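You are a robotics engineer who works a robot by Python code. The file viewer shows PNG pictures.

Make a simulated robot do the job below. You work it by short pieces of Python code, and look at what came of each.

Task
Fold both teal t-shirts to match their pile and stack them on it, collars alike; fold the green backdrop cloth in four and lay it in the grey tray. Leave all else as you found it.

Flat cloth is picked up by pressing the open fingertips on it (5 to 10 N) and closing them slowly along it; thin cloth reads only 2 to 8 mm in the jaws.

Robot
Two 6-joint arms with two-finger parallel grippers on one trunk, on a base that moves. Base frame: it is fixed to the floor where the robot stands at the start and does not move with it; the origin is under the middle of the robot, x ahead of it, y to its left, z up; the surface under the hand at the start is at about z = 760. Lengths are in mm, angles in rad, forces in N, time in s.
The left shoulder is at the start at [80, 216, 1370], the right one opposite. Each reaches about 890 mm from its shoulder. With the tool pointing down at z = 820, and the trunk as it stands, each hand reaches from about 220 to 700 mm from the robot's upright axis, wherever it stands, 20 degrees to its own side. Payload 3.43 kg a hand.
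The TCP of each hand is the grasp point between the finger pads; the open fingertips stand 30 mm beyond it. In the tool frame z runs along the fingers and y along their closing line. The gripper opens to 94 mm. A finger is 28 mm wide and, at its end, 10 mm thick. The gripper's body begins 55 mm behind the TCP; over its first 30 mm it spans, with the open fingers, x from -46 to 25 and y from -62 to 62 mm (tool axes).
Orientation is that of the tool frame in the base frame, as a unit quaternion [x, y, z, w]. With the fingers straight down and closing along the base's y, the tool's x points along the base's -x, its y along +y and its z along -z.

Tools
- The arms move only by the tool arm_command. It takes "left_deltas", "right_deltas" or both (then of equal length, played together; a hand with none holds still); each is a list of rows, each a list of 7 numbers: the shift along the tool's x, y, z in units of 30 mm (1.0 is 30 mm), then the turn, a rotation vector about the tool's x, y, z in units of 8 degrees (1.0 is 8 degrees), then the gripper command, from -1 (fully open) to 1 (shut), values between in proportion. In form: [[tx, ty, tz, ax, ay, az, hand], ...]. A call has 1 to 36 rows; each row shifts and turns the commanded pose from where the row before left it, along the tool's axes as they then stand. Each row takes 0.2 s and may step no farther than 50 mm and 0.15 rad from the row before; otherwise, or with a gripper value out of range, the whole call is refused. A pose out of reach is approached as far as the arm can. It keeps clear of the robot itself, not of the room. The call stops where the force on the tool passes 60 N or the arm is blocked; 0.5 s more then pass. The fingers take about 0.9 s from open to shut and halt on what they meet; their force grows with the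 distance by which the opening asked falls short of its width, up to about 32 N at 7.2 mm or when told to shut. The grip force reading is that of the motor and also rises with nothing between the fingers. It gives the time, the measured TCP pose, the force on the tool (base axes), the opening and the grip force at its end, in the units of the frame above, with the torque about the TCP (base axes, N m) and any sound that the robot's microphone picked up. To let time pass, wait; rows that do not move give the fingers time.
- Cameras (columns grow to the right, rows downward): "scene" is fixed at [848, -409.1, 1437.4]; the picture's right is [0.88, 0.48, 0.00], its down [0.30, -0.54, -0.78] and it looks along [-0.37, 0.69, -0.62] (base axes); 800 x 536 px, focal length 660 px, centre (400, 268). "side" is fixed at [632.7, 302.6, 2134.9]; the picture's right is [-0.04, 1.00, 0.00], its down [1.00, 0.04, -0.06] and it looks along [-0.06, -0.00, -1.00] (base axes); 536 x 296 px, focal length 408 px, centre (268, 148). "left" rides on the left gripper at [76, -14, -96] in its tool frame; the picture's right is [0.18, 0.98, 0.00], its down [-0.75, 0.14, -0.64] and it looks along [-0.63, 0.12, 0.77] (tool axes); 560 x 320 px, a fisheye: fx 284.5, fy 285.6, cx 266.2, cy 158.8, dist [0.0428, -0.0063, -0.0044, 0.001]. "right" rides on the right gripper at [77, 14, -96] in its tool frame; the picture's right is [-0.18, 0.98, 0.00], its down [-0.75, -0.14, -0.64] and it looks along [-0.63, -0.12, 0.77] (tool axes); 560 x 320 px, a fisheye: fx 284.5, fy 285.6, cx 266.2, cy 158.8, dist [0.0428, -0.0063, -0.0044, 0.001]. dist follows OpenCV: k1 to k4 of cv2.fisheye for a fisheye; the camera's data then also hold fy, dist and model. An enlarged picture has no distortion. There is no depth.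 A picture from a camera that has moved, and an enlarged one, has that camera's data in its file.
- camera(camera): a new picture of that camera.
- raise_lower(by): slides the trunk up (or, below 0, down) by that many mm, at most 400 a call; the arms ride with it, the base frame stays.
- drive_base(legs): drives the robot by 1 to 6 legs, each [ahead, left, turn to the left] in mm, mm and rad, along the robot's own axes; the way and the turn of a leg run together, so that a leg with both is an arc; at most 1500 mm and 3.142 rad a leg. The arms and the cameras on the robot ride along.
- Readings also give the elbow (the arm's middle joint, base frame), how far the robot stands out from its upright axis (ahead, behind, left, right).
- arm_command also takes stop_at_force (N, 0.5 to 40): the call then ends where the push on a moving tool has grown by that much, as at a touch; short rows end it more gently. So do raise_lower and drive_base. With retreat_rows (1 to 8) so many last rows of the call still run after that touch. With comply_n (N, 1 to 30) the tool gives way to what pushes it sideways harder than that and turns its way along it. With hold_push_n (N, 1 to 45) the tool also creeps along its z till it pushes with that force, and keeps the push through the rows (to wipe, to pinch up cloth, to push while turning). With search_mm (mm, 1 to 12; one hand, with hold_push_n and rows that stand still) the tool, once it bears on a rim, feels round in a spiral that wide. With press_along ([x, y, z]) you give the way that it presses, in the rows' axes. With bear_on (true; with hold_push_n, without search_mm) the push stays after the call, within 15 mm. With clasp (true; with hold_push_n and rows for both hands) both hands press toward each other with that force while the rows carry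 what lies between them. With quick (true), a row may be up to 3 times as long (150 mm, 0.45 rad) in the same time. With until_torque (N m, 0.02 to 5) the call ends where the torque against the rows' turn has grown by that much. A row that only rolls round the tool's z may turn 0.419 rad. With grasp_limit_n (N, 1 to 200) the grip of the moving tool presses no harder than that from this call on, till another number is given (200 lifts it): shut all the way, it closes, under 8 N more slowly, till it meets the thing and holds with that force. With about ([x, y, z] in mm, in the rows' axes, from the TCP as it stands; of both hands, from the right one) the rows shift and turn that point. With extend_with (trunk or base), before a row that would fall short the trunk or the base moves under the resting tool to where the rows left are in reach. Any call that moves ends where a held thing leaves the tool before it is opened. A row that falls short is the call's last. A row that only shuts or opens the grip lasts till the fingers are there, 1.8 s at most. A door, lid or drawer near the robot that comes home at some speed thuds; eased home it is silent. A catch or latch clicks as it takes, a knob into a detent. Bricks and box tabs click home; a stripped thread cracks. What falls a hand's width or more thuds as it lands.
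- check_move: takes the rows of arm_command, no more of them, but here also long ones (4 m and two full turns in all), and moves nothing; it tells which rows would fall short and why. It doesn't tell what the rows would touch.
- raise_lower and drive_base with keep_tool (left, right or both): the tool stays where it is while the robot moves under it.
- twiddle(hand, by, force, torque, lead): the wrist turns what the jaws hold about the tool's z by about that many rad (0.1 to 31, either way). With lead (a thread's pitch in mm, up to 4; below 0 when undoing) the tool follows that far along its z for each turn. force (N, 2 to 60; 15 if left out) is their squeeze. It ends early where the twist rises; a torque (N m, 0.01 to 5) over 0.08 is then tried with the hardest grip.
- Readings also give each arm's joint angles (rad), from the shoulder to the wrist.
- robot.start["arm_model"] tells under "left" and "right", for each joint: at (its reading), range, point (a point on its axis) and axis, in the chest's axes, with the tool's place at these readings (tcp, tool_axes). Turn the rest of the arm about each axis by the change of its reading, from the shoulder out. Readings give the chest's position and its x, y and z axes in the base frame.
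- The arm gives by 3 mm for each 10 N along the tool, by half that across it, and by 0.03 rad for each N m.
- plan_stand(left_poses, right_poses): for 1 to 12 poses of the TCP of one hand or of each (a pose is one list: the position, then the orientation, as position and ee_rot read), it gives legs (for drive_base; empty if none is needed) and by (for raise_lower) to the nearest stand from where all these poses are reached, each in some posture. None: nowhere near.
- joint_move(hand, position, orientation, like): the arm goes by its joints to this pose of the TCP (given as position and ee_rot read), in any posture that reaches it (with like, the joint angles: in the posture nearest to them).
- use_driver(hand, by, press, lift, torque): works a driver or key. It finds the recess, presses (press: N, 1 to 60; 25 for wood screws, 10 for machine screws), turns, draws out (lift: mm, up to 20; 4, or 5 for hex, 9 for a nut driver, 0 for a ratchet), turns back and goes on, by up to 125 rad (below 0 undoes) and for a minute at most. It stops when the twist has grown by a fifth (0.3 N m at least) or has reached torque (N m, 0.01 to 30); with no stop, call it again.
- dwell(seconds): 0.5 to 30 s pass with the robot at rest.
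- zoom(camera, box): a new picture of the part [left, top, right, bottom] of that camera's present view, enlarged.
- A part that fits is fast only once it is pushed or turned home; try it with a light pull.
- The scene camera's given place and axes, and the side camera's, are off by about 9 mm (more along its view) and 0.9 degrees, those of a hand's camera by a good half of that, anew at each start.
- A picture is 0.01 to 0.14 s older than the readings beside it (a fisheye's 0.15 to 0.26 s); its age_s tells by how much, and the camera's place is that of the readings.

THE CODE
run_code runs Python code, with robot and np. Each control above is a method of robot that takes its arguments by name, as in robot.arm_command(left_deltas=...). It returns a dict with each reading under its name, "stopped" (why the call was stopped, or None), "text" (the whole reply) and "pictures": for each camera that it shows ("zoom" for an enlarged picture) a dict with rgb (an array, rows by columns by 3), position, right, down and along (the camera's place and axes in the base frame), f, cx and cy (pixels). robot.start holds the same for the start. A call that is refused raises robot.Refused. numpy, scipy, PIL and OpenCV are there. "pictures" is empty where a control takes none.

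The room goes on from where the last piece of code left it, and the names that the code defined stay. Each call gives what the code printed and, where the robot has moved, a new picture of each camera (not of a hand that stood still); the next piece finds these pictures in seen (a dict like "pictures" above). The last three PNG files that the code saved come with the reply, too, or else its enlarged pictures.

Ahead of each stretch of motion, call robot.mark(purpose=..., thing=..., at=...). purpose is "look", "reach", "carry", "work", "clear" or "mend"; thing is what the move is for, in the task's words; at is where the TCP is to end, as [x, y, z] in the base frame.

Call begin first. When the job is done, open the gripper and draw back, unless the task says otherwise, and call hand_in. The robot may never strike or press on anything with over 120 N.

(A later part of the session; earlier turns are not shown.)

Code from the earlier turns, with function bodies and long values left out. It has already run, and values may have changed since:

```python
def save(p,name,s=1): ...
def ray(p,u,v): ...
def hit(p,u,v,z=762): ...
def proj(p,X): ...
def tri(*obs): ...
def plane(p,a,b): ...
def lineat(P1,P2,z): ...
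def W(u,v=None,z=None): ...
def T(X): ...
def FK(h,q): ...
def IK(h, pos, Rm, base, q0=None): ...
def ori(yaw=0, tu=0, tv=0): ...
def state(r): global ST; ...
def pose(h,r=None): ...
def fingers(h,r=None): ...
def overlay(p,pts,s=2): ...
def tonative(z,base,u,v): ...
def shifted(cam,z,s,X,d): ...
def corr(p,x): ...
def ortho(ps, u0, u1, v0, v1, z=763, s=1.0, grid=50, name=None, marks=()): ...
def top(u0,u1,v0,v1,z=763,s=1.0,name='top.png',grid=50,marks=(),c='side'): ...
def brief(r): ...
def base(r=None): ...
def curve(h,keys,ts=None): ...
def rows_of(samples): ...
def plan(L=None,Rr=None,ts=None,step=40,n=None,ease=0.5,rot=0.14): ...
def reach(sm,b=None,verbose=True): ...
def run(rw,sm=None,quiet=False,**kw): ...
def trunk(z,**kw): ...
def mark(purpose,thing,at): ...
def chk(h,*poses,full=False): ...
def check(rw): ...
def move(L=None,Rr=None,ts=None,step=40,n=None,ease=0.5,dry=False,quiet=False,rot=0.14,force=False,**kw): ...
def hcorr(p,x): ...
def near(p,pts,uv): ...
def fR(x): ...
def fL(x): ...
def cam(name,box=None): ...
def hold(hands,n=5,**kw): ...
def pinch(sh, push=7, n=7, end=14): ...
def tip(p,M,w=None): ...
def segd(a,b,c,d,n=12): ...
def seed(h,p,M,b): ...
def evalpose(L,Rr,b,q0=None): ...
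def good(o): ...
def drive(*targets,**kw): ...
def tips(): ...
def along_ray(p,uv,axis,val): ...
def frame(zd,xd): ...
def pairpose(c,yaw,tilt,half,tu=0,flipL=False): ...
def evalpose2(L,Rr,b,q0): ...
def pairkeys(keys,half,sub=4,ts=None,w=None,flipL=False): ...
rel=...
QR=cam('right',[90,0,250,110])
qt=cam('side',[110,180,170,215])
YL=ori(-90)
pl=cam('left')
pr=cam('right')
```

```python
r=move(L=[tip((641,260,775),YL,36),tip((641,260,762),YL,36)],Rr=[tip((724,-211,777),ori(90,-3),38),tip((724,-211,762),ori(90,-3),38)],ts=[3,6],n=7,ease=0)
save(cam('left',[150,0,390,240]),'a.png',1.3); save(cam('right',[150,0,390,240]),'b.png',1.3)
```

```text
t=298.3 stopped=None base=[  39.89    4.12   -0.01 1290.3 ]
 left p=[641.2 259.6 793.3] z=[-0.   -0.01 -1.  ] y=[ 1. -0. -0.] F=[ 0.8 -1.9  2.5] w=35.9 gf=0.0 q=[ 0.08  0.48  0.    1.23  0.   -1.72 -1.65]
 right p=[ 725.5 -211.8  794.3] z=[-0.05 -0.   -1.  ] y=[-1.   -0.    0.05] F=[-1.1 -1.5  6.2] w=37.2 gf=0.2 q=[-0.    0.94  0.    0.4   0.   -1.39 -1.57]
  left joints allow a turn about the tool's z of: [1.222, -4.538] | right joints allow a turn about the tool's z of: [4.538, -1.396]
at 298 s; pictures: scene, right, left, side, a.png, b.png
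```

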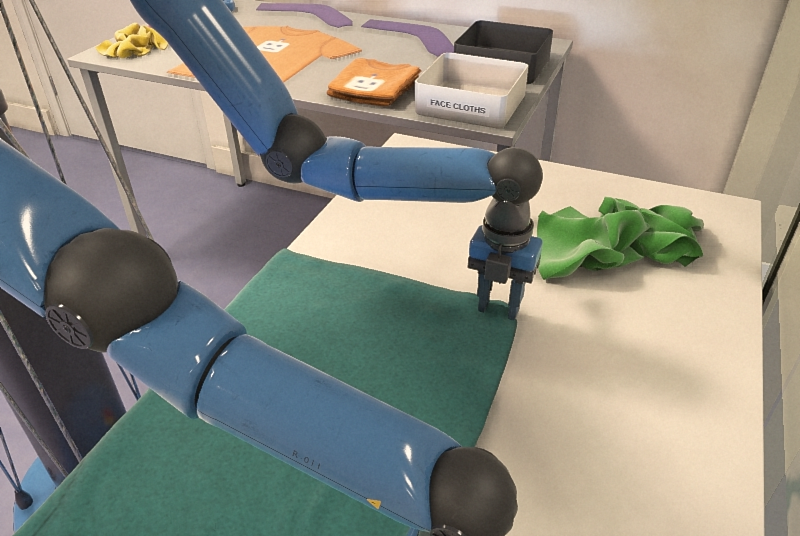

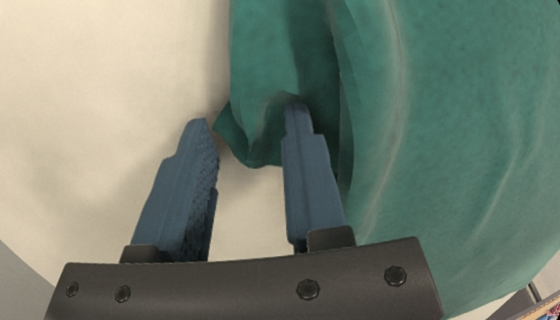

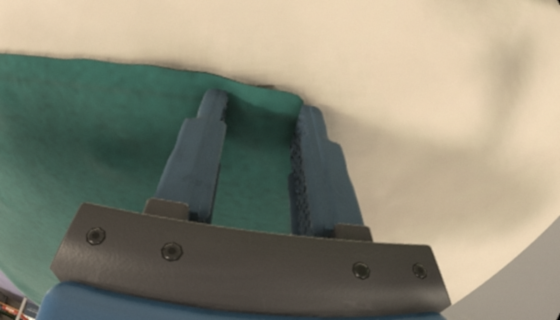

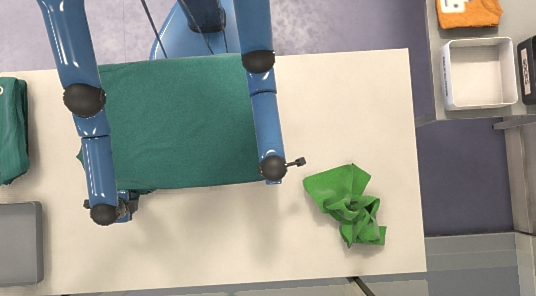

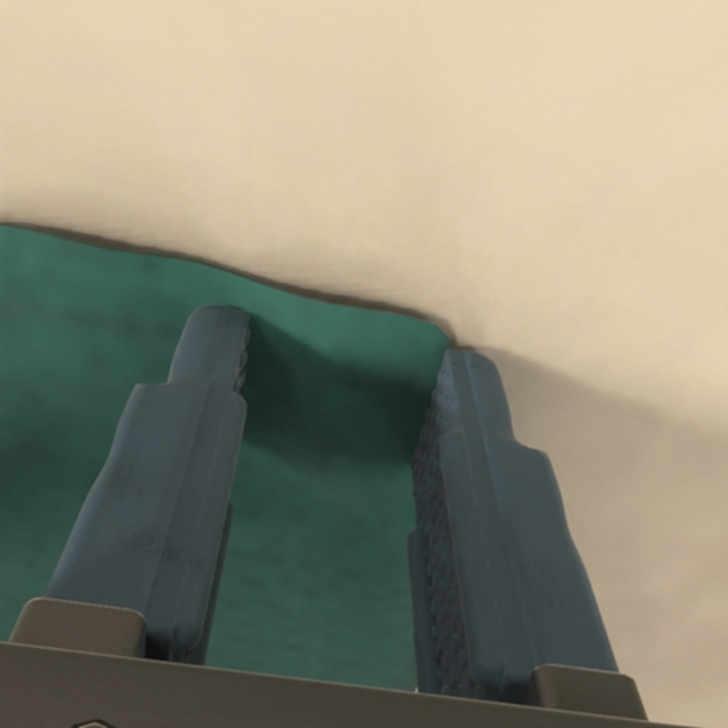

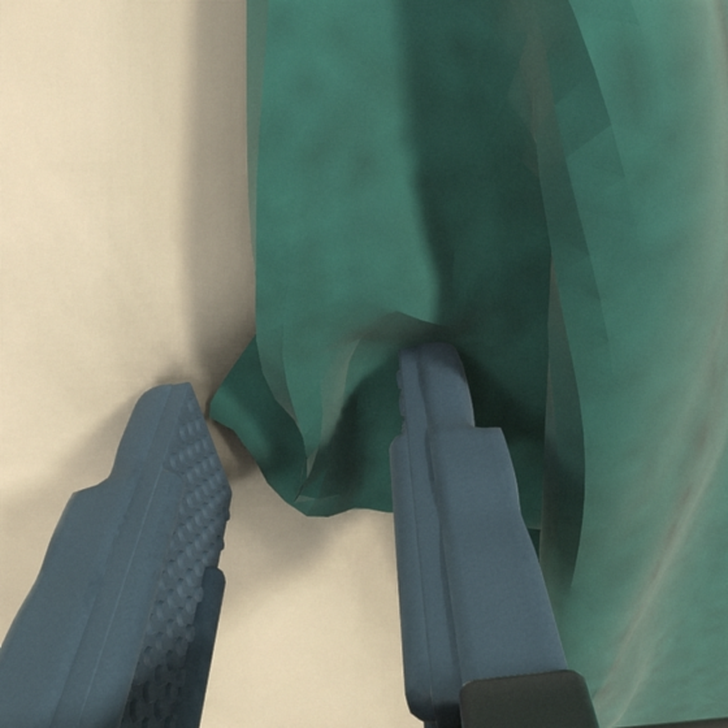

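```python
mark('work','second teal t-shirt: fold the far side in',[420,-245,810])
r=move(L=[rel('left',(0,0,-1.3))],n=1,quiet=True)
r=pinch({'left':(-0.6,0,0),'right':(0,0,0)},push=None,n=5,end=16)
if min(r['left_grip_width'],r['right_grip_width'])>2.5:
    r=move(L=[tip((645,260,778),ori(-90,3)),tip((676,261,785),ori(-90,6))],Rr=[tip((745,-218,790),ori(90,10)),tip((812,-238,812),ori(90,28))],ts=[1,2.5],n=9)
    o=top(150,880,-450,400,s=1.1,name='a.png')
```

```text
Traceback (most recent call last):
  File "code94", line 2, in <module>
    r=move(L=[rel('left',(0,0,-1.3))],n=1,quiet=True)
              ~~~^^^^^^^^^^^^^^^^^^^
TypeError: 'int' object is not callable
at 298 s; pictures: none, as the robot has not moved
```

```python
def by(h,d,M=None,w=None): 
    p,M0=pose(h); return (p+np.array(d,float),M0 if M is None else M,w)
r=move(L=[by('left',(0,0,-1.3))],n=1,quiet=True)
r=pinch({'left':(-0.6,0,0),'right':(0,0,0)},push=None,n=5,end=16)
if min(r['left_grip_width'],r['right_grip_width'])>2.5:
    r=move(L=[tip((645,260,778),ori(-90,3)),tip((676,261,785),ori(-90,6))],Rr=[tip((745,-218,790),ori(90,10)),tip((812,-238,812),ori(90,28))],ts=[1,2.5],n=9)
    o=top(150,880,-450,400,s=1.1,name='a.png')
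```

```text
t=300.5 stopped=None base=[  39.99    4.11   -0.01 1290.2 ]
 left p=[632.3 259.8 793.1] z=[ 0. -0. -1.] y=[ 1. -0.  0.] F=[ 0.6 -1.2  3.1] w=4.4 gf=28.8 q=[ 0.08  0.46  0.    1.28  0.   -1.74 -1.65]
 right p=[ 726.1 -211.8  794.8] z=[-0.06 -0.   -1.  ] y=[-1.    0.    0.06] F=[ 0.1 -2.3  8. ] w=4.9 gf=20.7 q=[-0.    0.96  0.    0.37 -0.   -1.38 -1.57]
  left joints allow a turn about the tool's z of: [1.222, -4.538] | right joints allow a turn about the tool's z of: [4.538, -1.396]
t=302.8 stopped=None base=[  39.99    4.11   -0.01 1290.2 ]
 left p=[673.4 261.  811.8] z=[ 0.1 -0.  -1. ] y=[ 1.   -0.01  0.1 ] F=[-1.3 -1.8 -1.1] w=4.4 gf=28.2 q=[ 0.08  0.52  0.    1.23  0.01 -1.66 -1.65]
 right p=[ 797.3 -237.5  835.1] z=[ 0.47  0.   -0.88] y=[-0.88  0.   -0.47] F=[ 1.6 -1.8 -1.2] w=4.8 gf=19.8 q=[ 0.04  0.69  0.    0.94  0.02 -1.13 -1.62]
  left joints allow a turn about the tool's z of: [1.222, -4.538] | right joints allow a turn about the tool's z of: [4.538, -1.396]
at 303 s; pictures: scene, right, left, side, a.png
```

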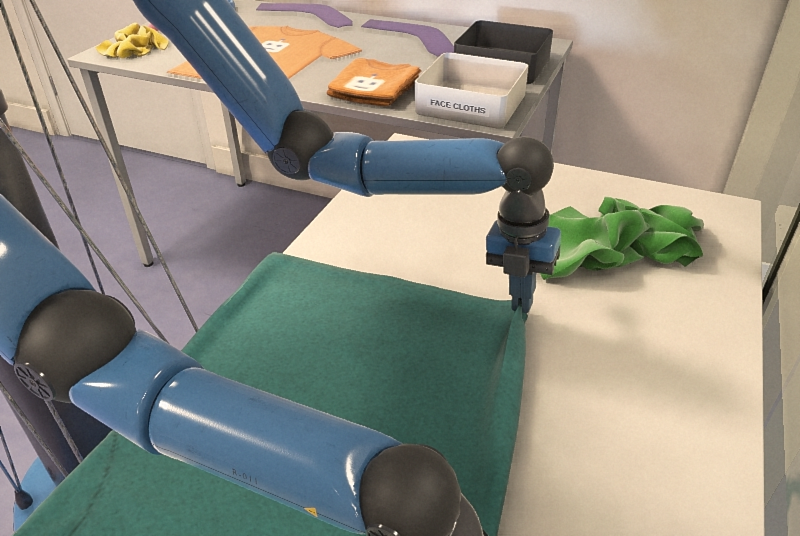

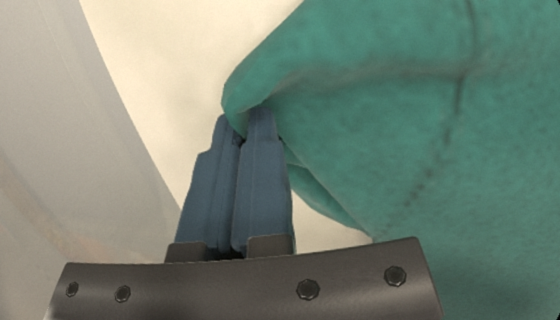

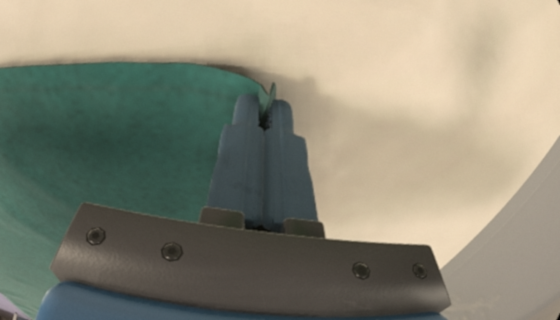

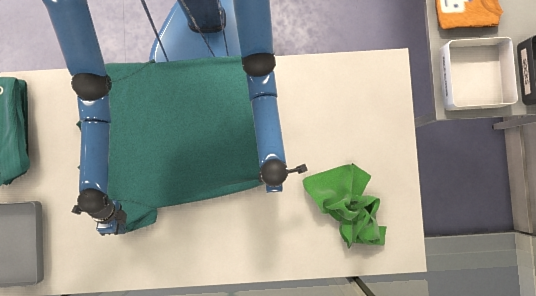

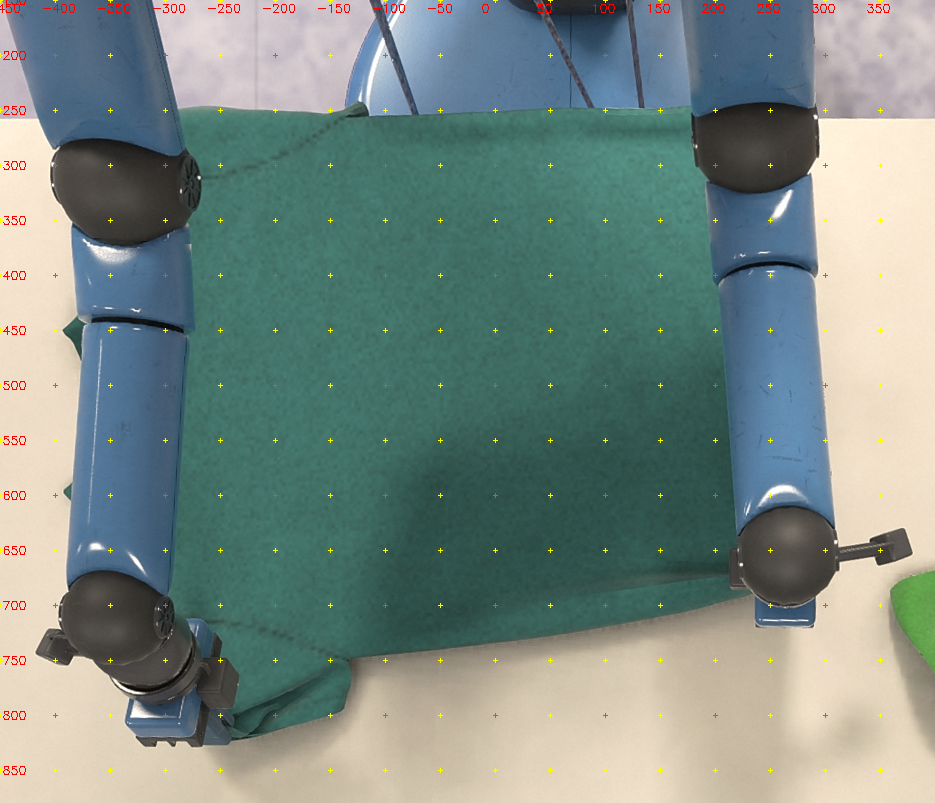

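```python
trunk(1200,keep_tool='both')
r=move(L=[tip((745,262,785),ori(-90,15)),tip((836,262,785),ori(-90,32))],Rr=[tip((845,-240,806),ori(90,38)),tip((918,-242,802),ori(90,52))],ts=[1,2],n=12)
o=top(200,980,-450,400,s=1.1,name='a.png')
```

```text
t=305.1 stopped=None base=[  39.99    4.11   -0.01 1200.7 ]
 left p=[673.8 260.9 813. ] z=[ 0.1 -0.  -1. ] y=[ 1.   -0.01  0.1 ] F=[-1.5 -2.2 -0.5] w=4.4 gf=29.0 q=[ 0.08  0.58  0.    1.43  0.01 -1.91 -1.65]
 right p=[ 797.7 -237.6  835.9] z=[ 0.47  0.   -0.88] y=[-0.88  0.   -0.47] F=[ 3.3 -1.3 -1.7] w=4.8 gf=19.6 q=[ 0.04  0.72  0.    1.17  0.02 -1.4  -1.61]
t=308.7 stopped=None base=[  39.99    4.11   -0.01 1200.7 ]
 left p=[819.3 262.7 810.2] z=[ 0.54 -0.   -0.84] y=[0.84 0.01 0.54] F=[-2.  -0.9 -1.5] w=4.0 gf=27.6 q=[ 0.08  0.74  0.    1.04  0.04 -1.21 -1.64]
 right p=[ 894.3 -242.3  819.6] z=[ 0.79  0.   -0.61] y=[-0.61 -0.   -0.79] F=[ 3.6 -2.9 -1.4] w=4.8 gf=19.1 q=[ 0.05  0.84  0.    0.72  0.07 -0.65 -1.66]
  left joints allow a turn about the tool's z of: [1.222, -4.538] | right joints allow a turn about the tool's z of: [4.538, -1.222]
at 309 s; pictures: scene, right, left, side, a.png
```

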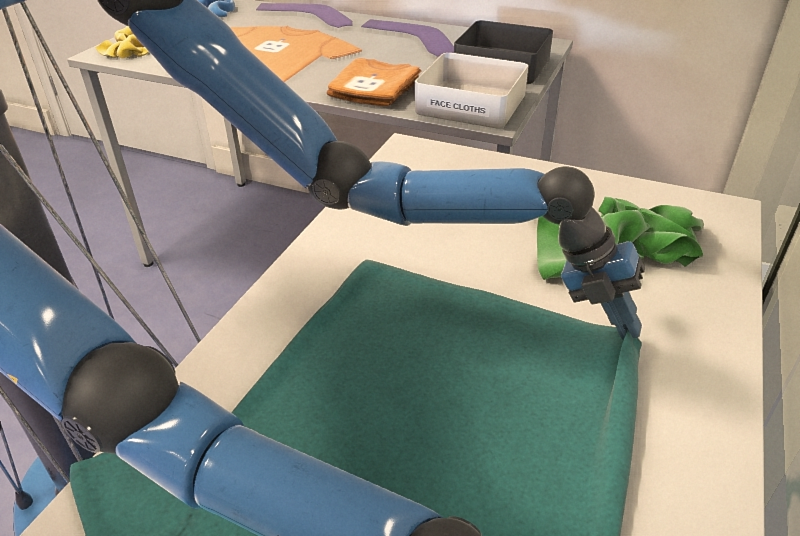

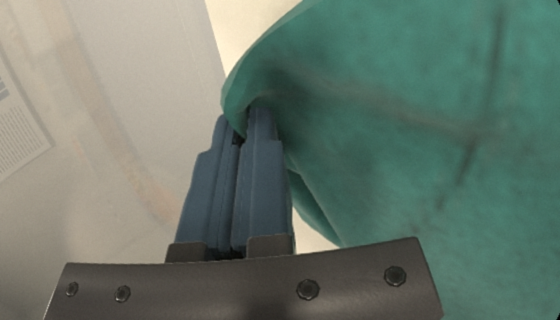

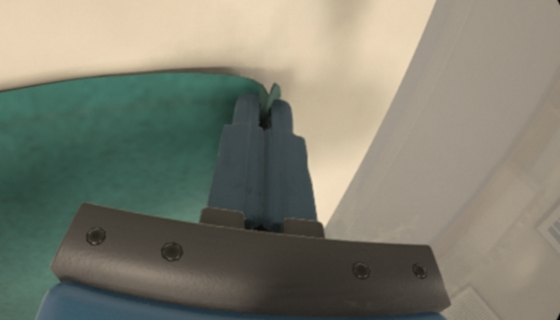

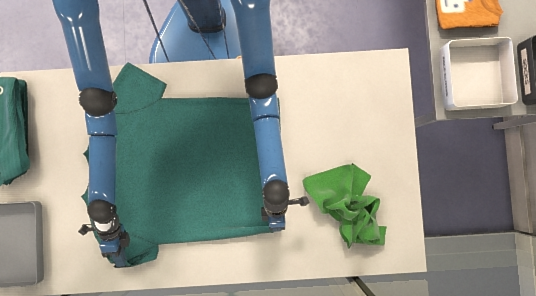

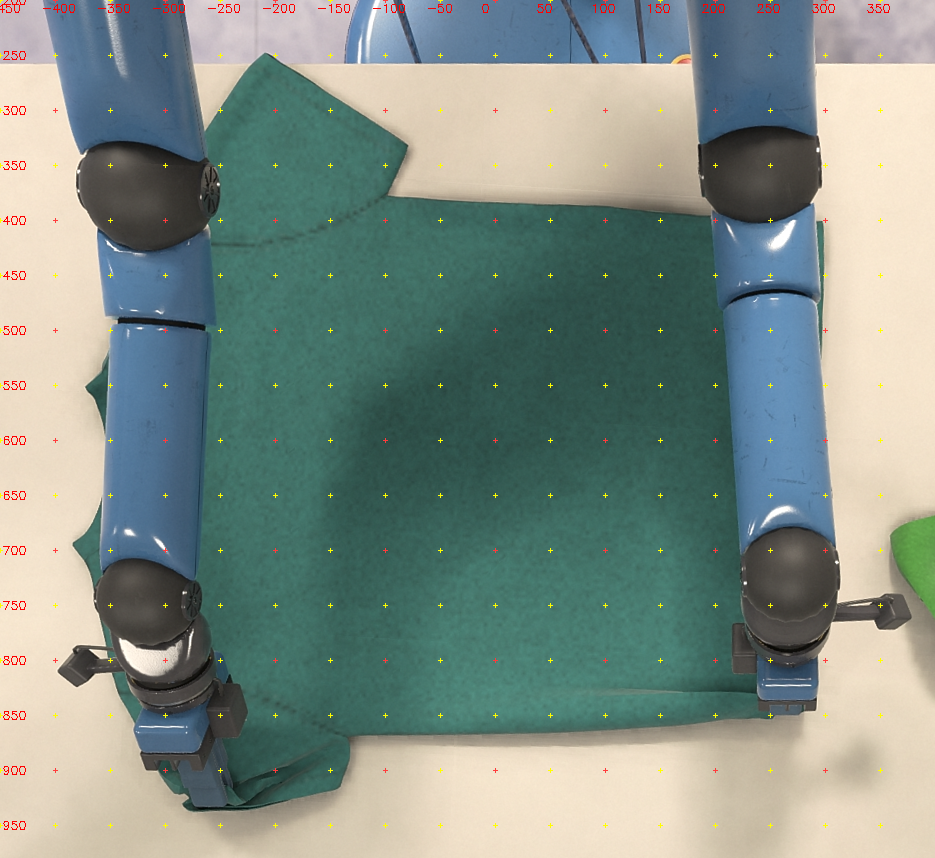

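```python
print(tips(), base())
for h in ('left','right'):
    print(h, pose(h))
p=cam('scene'); save(p,'scene.png',1.5)
top(200,1010,-480,400,z=765,s=1.2,name='top.png')
```

```text
[array([835.4 , 262.6 , 784.87]), array([ 917.98, -242.23,  801.19])] [  39.99    4.11   -0.01 1200.7 ]
left (array([819.33, 262.69, 810.2 ]), array([[-0.  ,  0.84,  0.54],
       [ 1.  ,  0.01, -0.  ],
       [-0.01,  0.54, -0.84]]))
right (array([ 894.29, -242.26,  819.6 ]), array([[ 0.  , -0.61,  0.79],
       [-1.  , -0.  ,  0.  ],
       [-0.  , -0.79, -0.61]]))
at 309 s; pictures: scene.png, top.png
```

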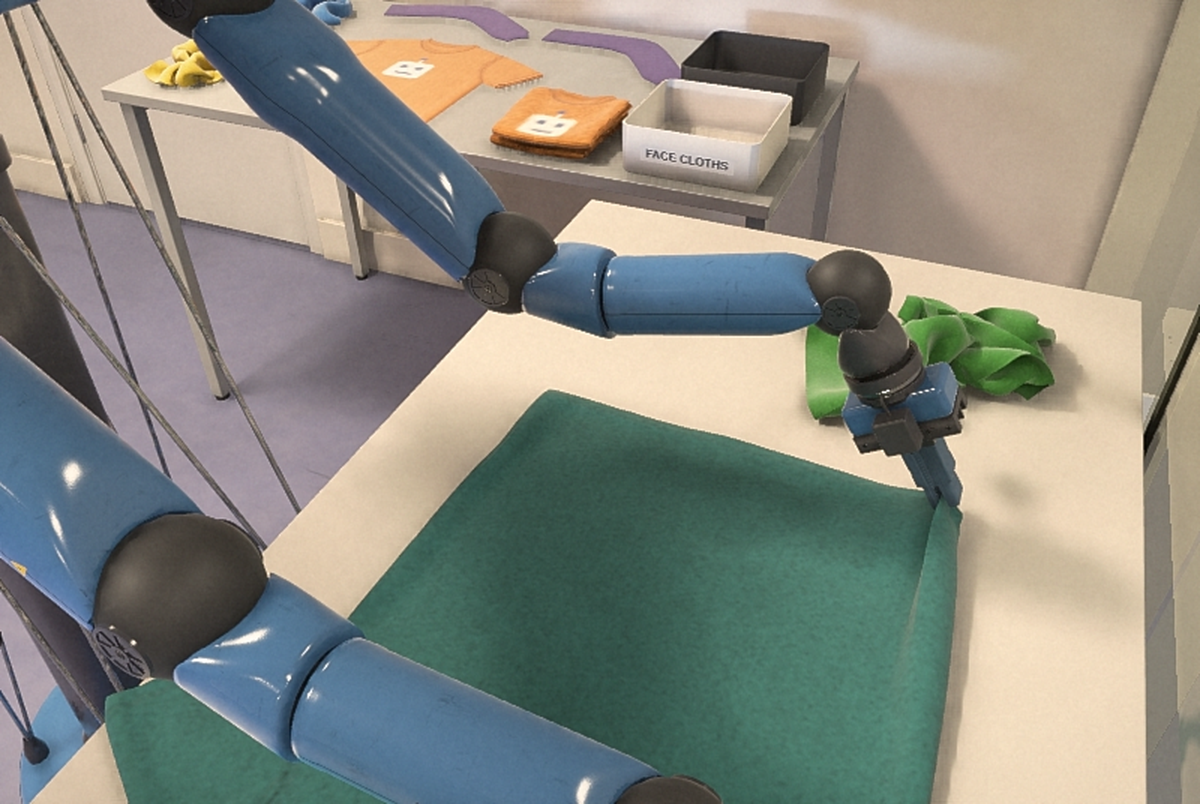

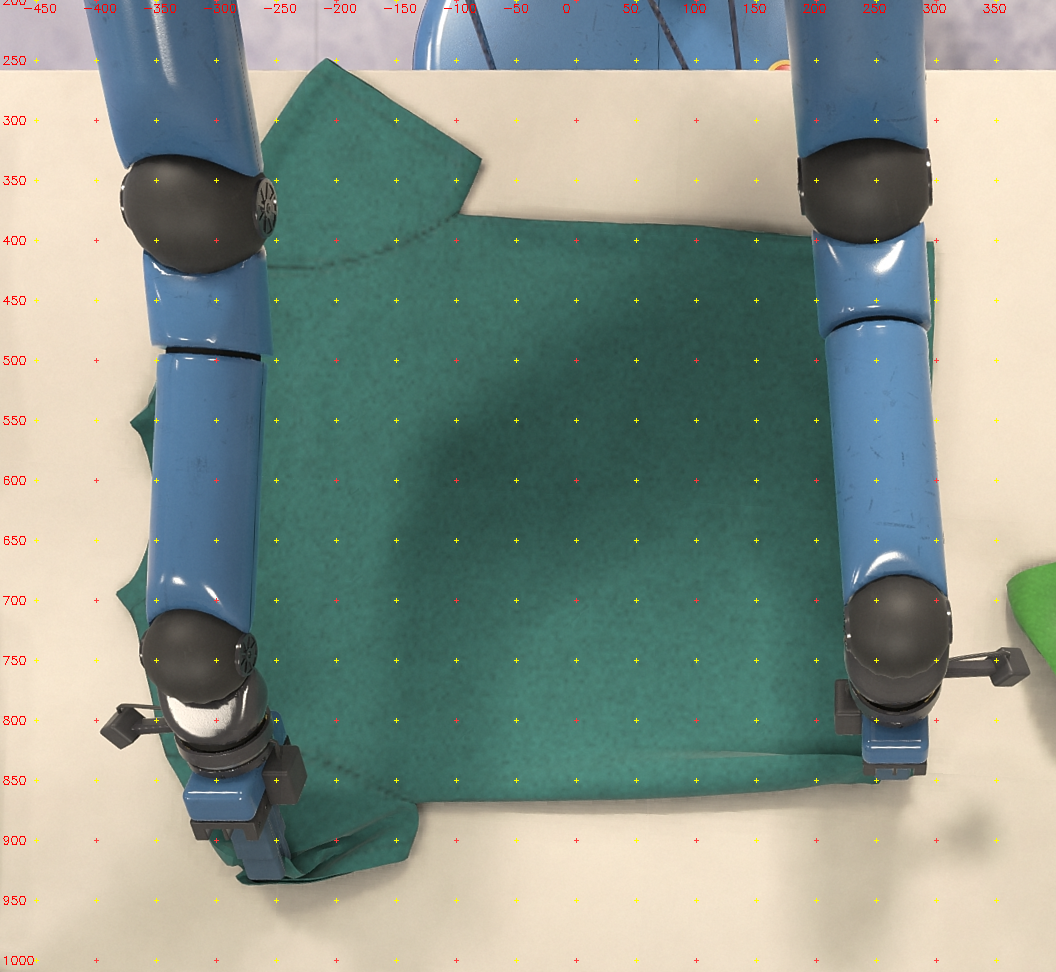

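```python
mark('work','teal t-shirt: fold the far side in',(612,-240,815))
Lk=[tip((818,263,803),ori(-90,32)),tip((780,264,815),ori(-90,32)),tip((742,265,805),ori(-90,33)),tip((716,266,788),ori(-90,35))]
Rk=[tip((868,-241,842),ori(90,48)),tip((772,-239,866),ori(90,42)),tip((675,-236,840),ori(90,38)),tip((612,-233,792),ori(90,36))]
move(L=Lk,Rr=Rk,step=22,dry=True)
```

```text
check: 21 every row is in reach
 reach left n 21 err 0 elbow zmin 874 q [ 0.11  0.36  0.    1.67  0.06 -1.42 -1.66]
 reach right n 21 err 0 elbow zmin 843 q [ 0.05  0.09  0.    2.05  0.03 -1.51 -1.62]
at 309 s; pictures: scene, side
```

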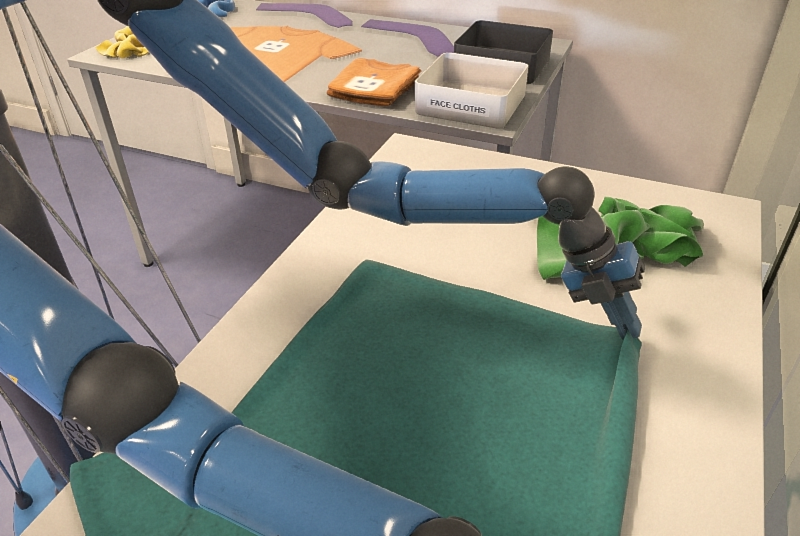

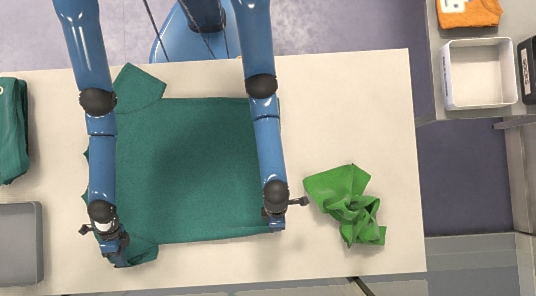

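```python
move(L=Lk,Rr=Rk,step=22)
print(tips())
top(200,1010,-480,400,z=770,s=1.2,name='top.png')
save(cam('scene'),'scene.png',1.5)
```

```text
t=313.6 stopped=None base=[  39.99    4.11   -0.01 1200.8 ]
 left p=[698.5 265.9 812.8] z=[ 0.57  0.01 -0.82] y=[0.82 0.   0.57] F=[-2.  -1.2 -0.1] w=4.0 gf=27.2 q=[ 0.1   0.35  0.    1.68  0.05 -1.42 -1.66]
 right p=[ 594.  -233.   817.1] z=[ 0.59  0.   -0.81] y=[-0.81  0.01 -0.59] F=[ 2.6 -1.9  0.4] w=4.8 gf=19.3 q=[ 0.06  0.08  0.    2.06  0.04 -1.52 -1.62]
  left joints allow a turn about the tool's z of: [1.222, -4.538] | right joints allow a turn about the tool's z of: [4.538, -1.396]
[array([715.58, 266.09, 788.16]), array([ 611.67, -232.99,  792.82])]
at 314 s; pictures: scene, right, left, side, top.png, scene.png
```

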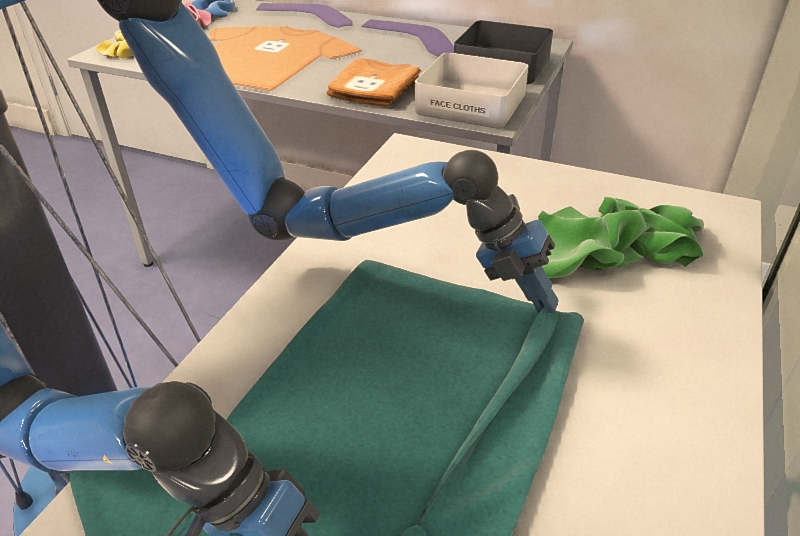

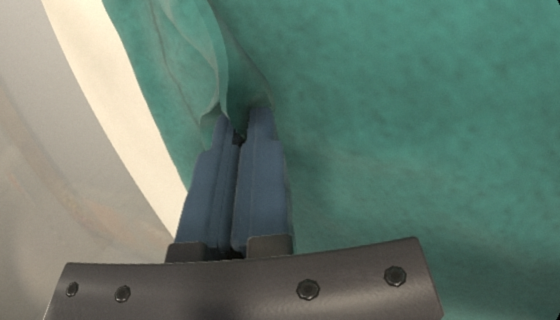

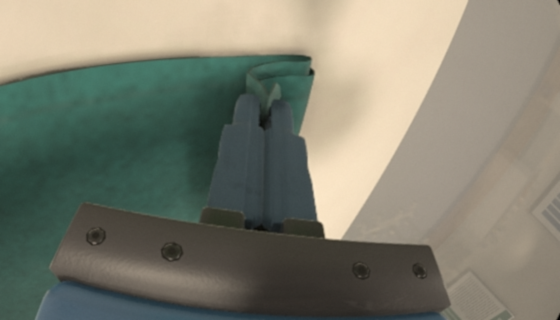

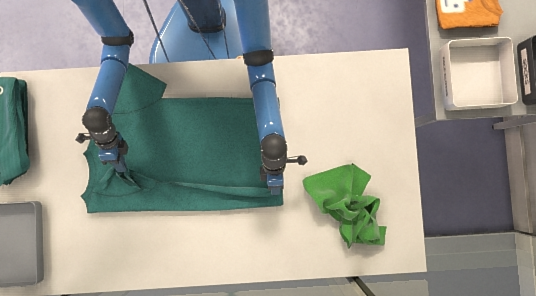

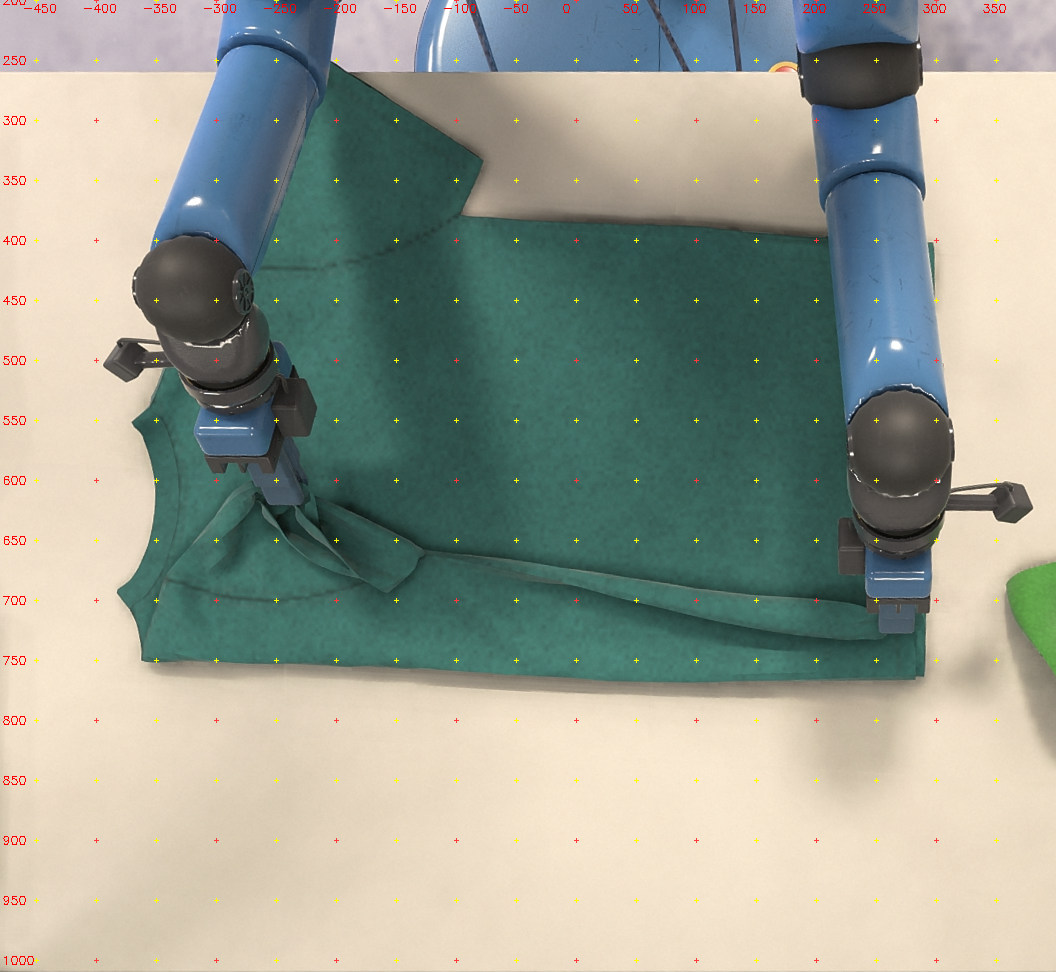

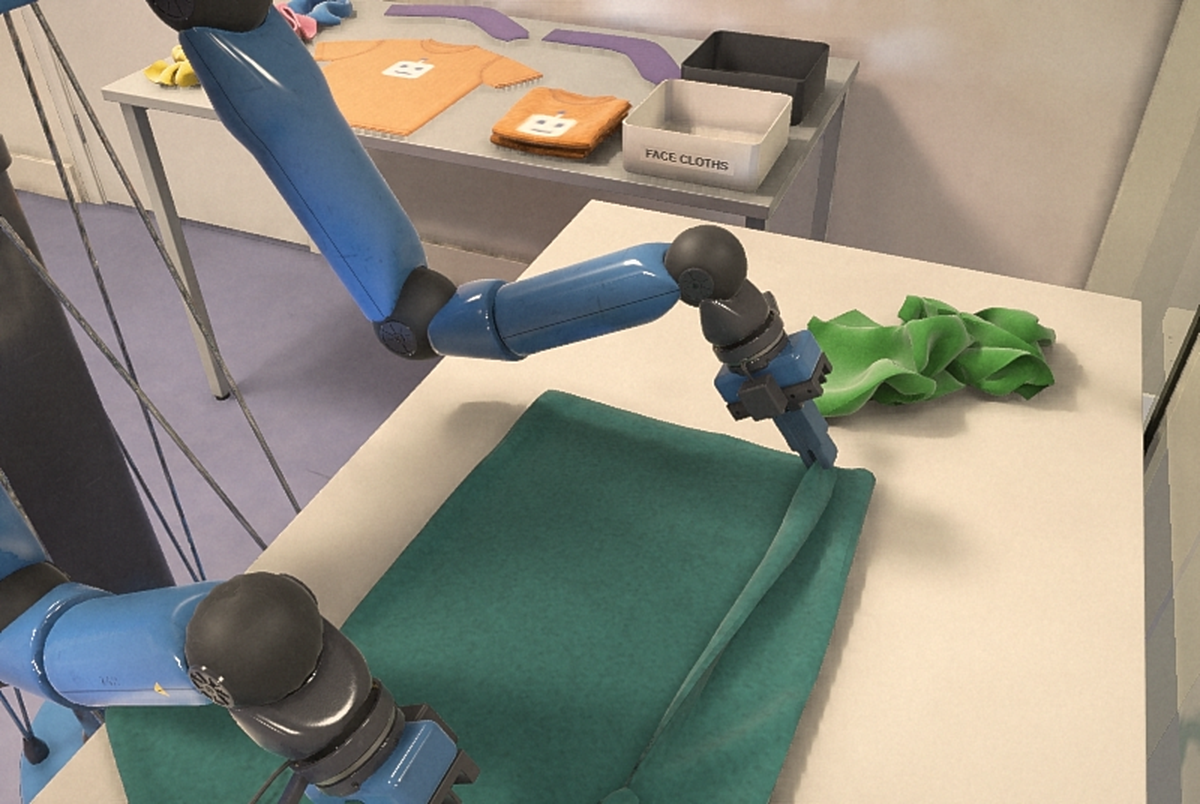

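```python
top(560,790,-400,-80,z=775,s=3,name='top.png')
save(cam('right',[140,0,380,200]),'r.png',1.5)
save(cam('left',[180,20,380,180]),'l.png',1.5)
```

```text
at 314 s; pictures: top.png, r.png, l.png
```

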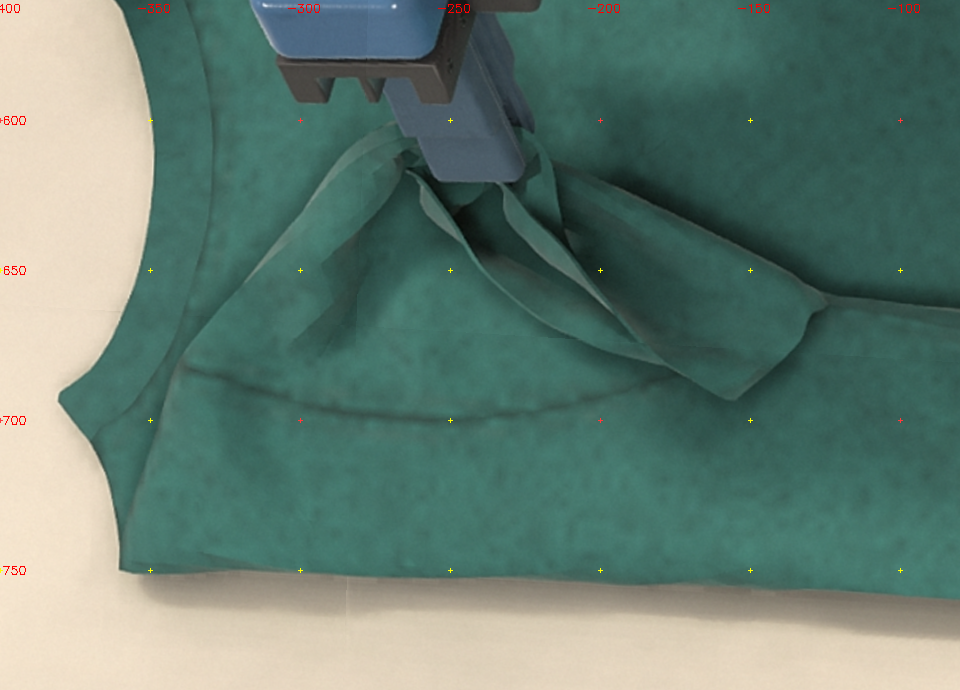

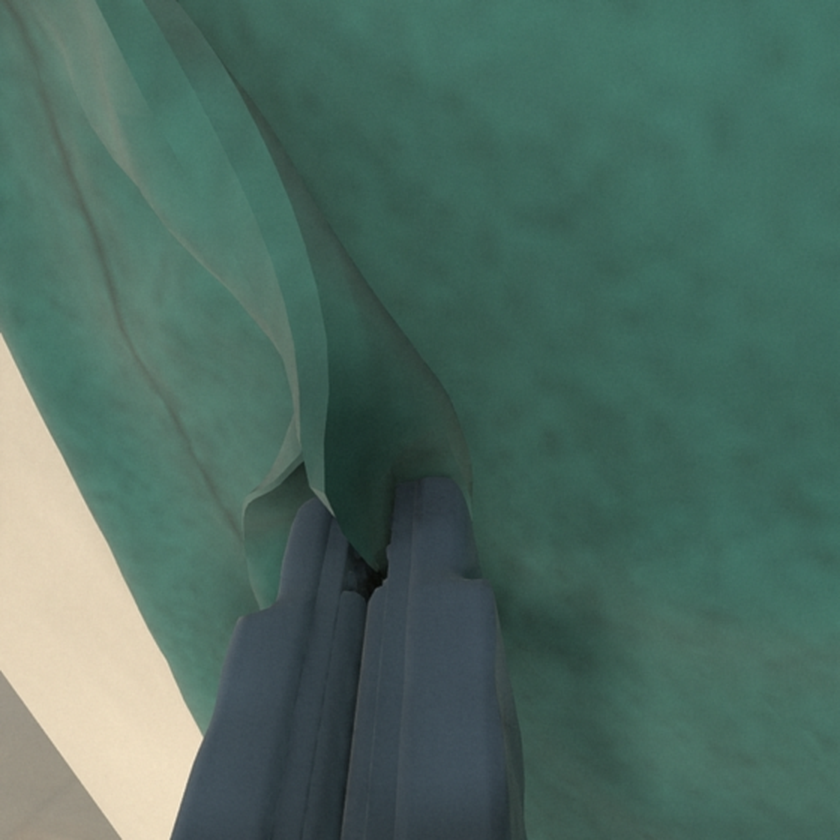

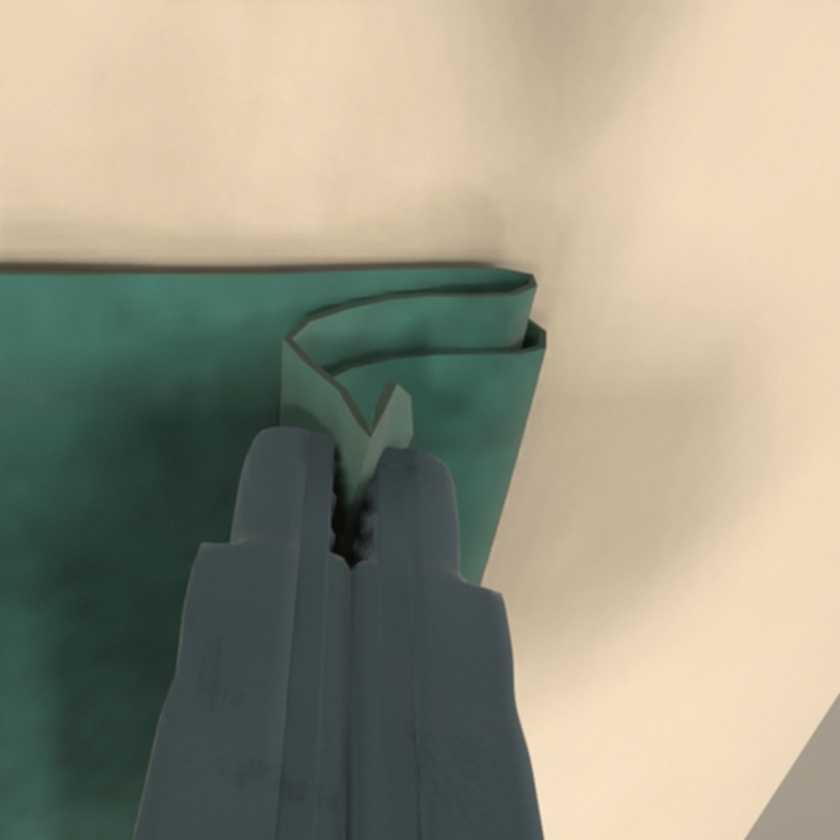

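```python
def ev(L,Rr,b):
    o=evalpose(L,Rr,b); return good(o),{h:(o[h]['e'],o[h]['st'],o[h]['col'],o[h]['elz']) for h in('left','right') if h in o}
P1=((np.array([424,272,790.8]),ori(-90,0)),(np.array([294,-199,790.8]),ori(90,0)))
for tl in (10,20,30):
  P2=(tip((520,272,788),ori(-90,-30)),tip((615,-205,795),ori(90,-tl)))
  P3=(tip((590,272,788),ori(-90,-30)),tip((690,-205,795),ori(90,-tl+10)))
  for cz in (1220,1270,1320,1380):
    for bu in (-60,-20,20):
      for bv in (0,-40):
        b=(bu,bv,0,cz); r=[ev(*P,b) for P in (P1,P2,P3)]
        if r[0][0] and r[1][0]: print(tl,b,r)
```

```text
10 (-60, 0, 0, 1270) [(True, {'left': (0, 131, 296, 919), 'right': (0, 101, 263, 907)}), (True, {'left': (0, 136, 298, 1088), 'right': (0, 136, 298, 1112)}), (False, {'left': (42, 136, 298, 1135), 'right': (20, 136, 298, 1145)})]
10 (-60, -40, 0, 1270) [(True, {'left': (0, 132, 297, 921), 'right': (0, 100, 269, 907)}), (True, {'left': (0, 136, 298, 1122), 'right': (0, 136, 298, 1124)}), (False, {'left': (45, 136, 298, 1135), 'right': (22, 136, 298, 1145)})]
10 (-20, 0, 0, 1320) [(True, {'left': (0, 122, 290, 959), 'right': (0, 102, 242, 965)}), (True, {'left': (0, 138, 298, 1079), 'right': (0, 138, 298, 1091)}), (False, {'left': (31, 138, 298, 1156), 'right': (7, 138, 298, 1167)})]
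10 (-20, -40, 0, 1320) [(True, {'left': (0, 132, 292, 961), 'right': (0, 105, 257, 964)}), (True, {'left': (0, 138, 298, 1088), 'right': (0, 138, 298, 1094)}), (False, {'left': (34, 138, 298, 1157), 'right': (9, 138, 298, 1167)})]
10 (20, 0, 0, 1380) [(True, {'left': (0, 107, 283, 1016), 'right': (0, 102, 234, 1037)}), (True, {'left': (0, 158, 298, 1109), 'right': (0, 158, 298, 1114)}), (False, {'left': (28, 158, 298, 1184), 'right': (2, 158, 298, 1194)})]
10 (20, -40, 0, 1380) [(True, {'left': (0, 114, 285, 1016), 'right': (0, 103, 258, 1034)}), (True, {'left': (0, 158, 298, 1118), 'right': (0, 158, 298, 1117)}), (False, {'left': (31, 158, 298, 1185), 'right': (3, 158, 298, 1194)})]
at 314 s; pictures: none, as the robot has not moved
```

```python
mark('clear','teal t-shirt',(510,-233,915))
move(L=[tip((712,266,786),ori(-90,35),22),tip((690,266,785),ori(-90,35),22)],Rr=[tip((608,-233,789),ori(90,36),22),tip((586,-233,787),ori(90,36),22)],ts=[1.4,2.2],n=7,ease=0.3)
drive((-30,0,0))
trunk(1300)
print(tips())
top(200,900,-480,400,z=770,s=1.2,name='top.png')
```

```text
t=315.9 stopped=None base=[  39.99    4.11   -0.01 1200.7 ]
 left p=[673.7 266.1 808.7] z=[ 0.58 -0.   -0.82] y=[ 0.82 -0.    0.58] F=[-0.9 -0.8  0.3] w=21.9 gf=0.1 q=[ 0.11  0.28  0.    1.77  0.07 -1.44 -1.67]
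 right p=[ 568.4 -233.1  812. ] z=[ 0.59 -0.   -0.81] y=[-0.81 -0.   -0.59] F=[ 4.8 -2.9 -0.8] w=22.4 gf=0.0 q=[ 0.06  0.01  0.    2.13  0.04 -1.51 -1.63]
  left joints allow a turn about the tool's z of: [1.222, -4.538] | right joints allow a turn about the tool's z of: [4.538, -1.222]
t=317.7 stopped=None base=[ -25.49    5.42    0.01 1200.7 ]
 left p=[602.9 267.2 808.5] z=[ 0.58  0.   -0.82] y=[0.82 0.01 0.58] F=[-1.2 -1.5 -1.2] w=21.9 gf=0.0 q=[ 0.11  0.28  0.    1.77  0.07 -1.44 -1.67]
 right p=[ 501.8 -232.6  811.6] z=[ 0.59  0.   -0.81] y=[-0.81 -0.01 -0.59] F=[ 2.6 -2.9  0.5] w=22.4 gf=0.1 q=[ 0.06  0.01  0.    2.13  0.04 -1.51 -1.63]
t=319.5 stopped=None base=[ -25.29    5.4     0.01 1299.9 ]
 left p=[602.6 266.9 907.6] z=[ 0.58  0.   -0.82] y=[0.82 0.01 0.58] F=[-1.3 -0.2  0.5] w=21.9 gf=0.1 q=[ 0.11  0.28  0.    1.77  0.07 -1.44 -1.67]
 right p=[ 501.9 -232.9  910.5] z=[ 0.59  0.   -0.81] y=[-0.81 -0.01 -0.59] F=[ 2.3 -2.7  0.6] w=22.4 gf=0.0 q=[ 0.06  0.01  0.    2.13  0.04 -1.51 -1.63]
[array([619.86, 266.93, 883.06]), array([ 519.49, -232.83,  886.19])]
at 320 s; pictures: scene, right, left, side, top.png
```

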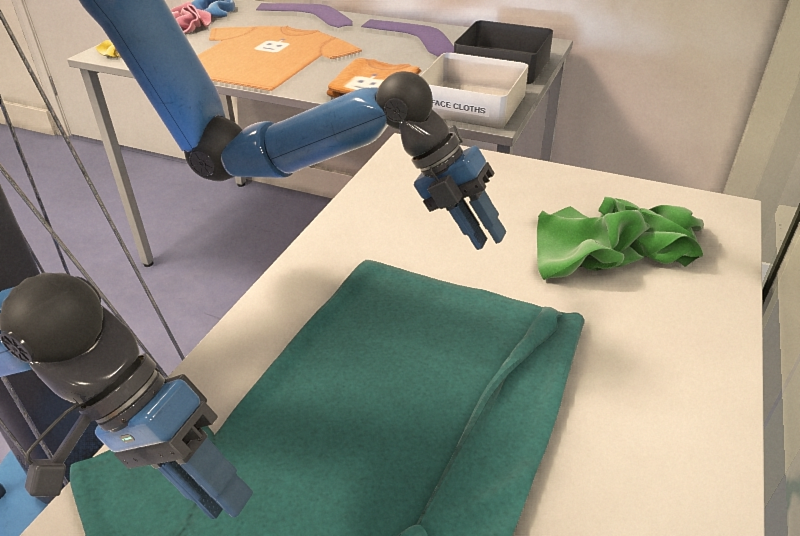

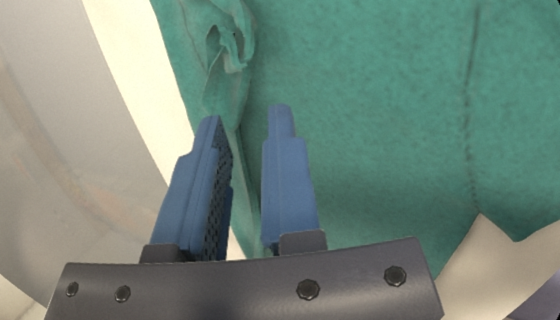

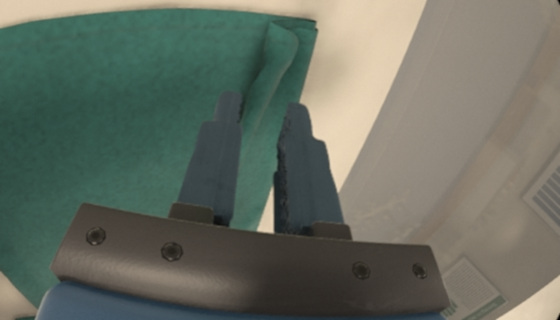

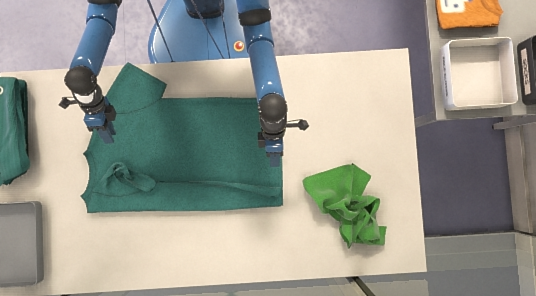

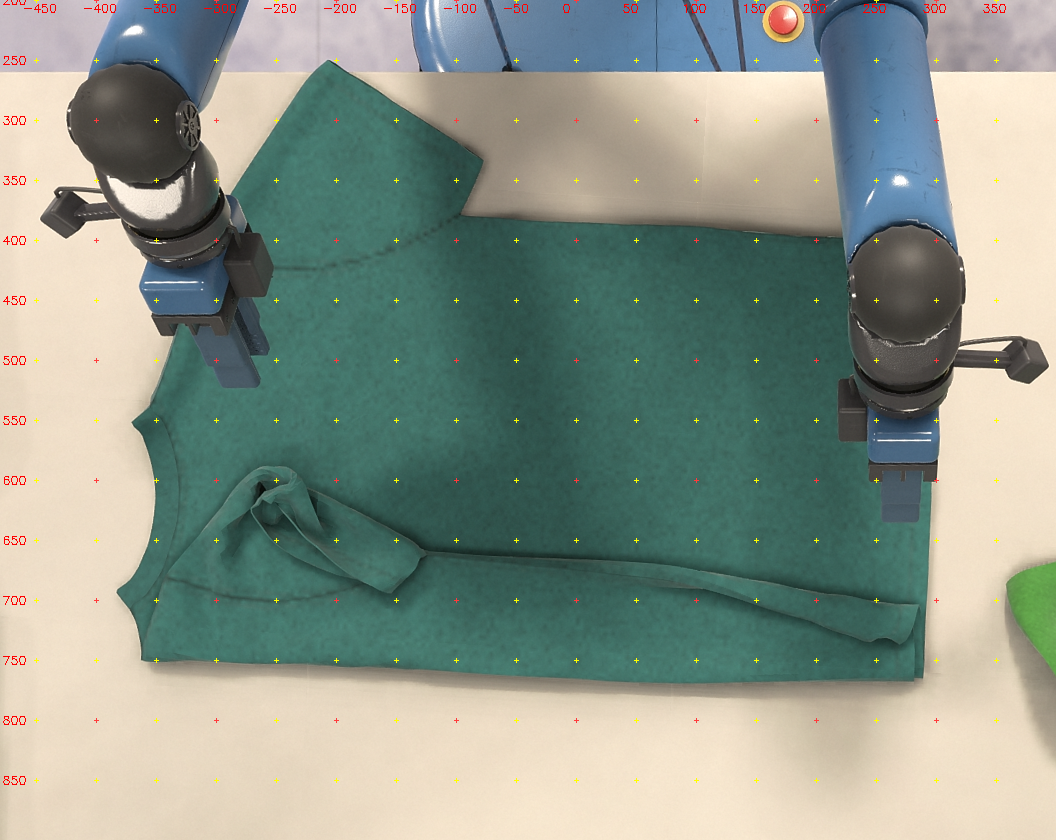

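```python
top(560,790,-380,-80,z=775,s=3,name='top.png')
save(cam('right',[160,0,300,120]),'r.png',1.2)
save(cam('scene',[440,280,620,440]),'s.png',1.5)
```

```text
at 320 s; pictures: top.png, r.png, s.png
```

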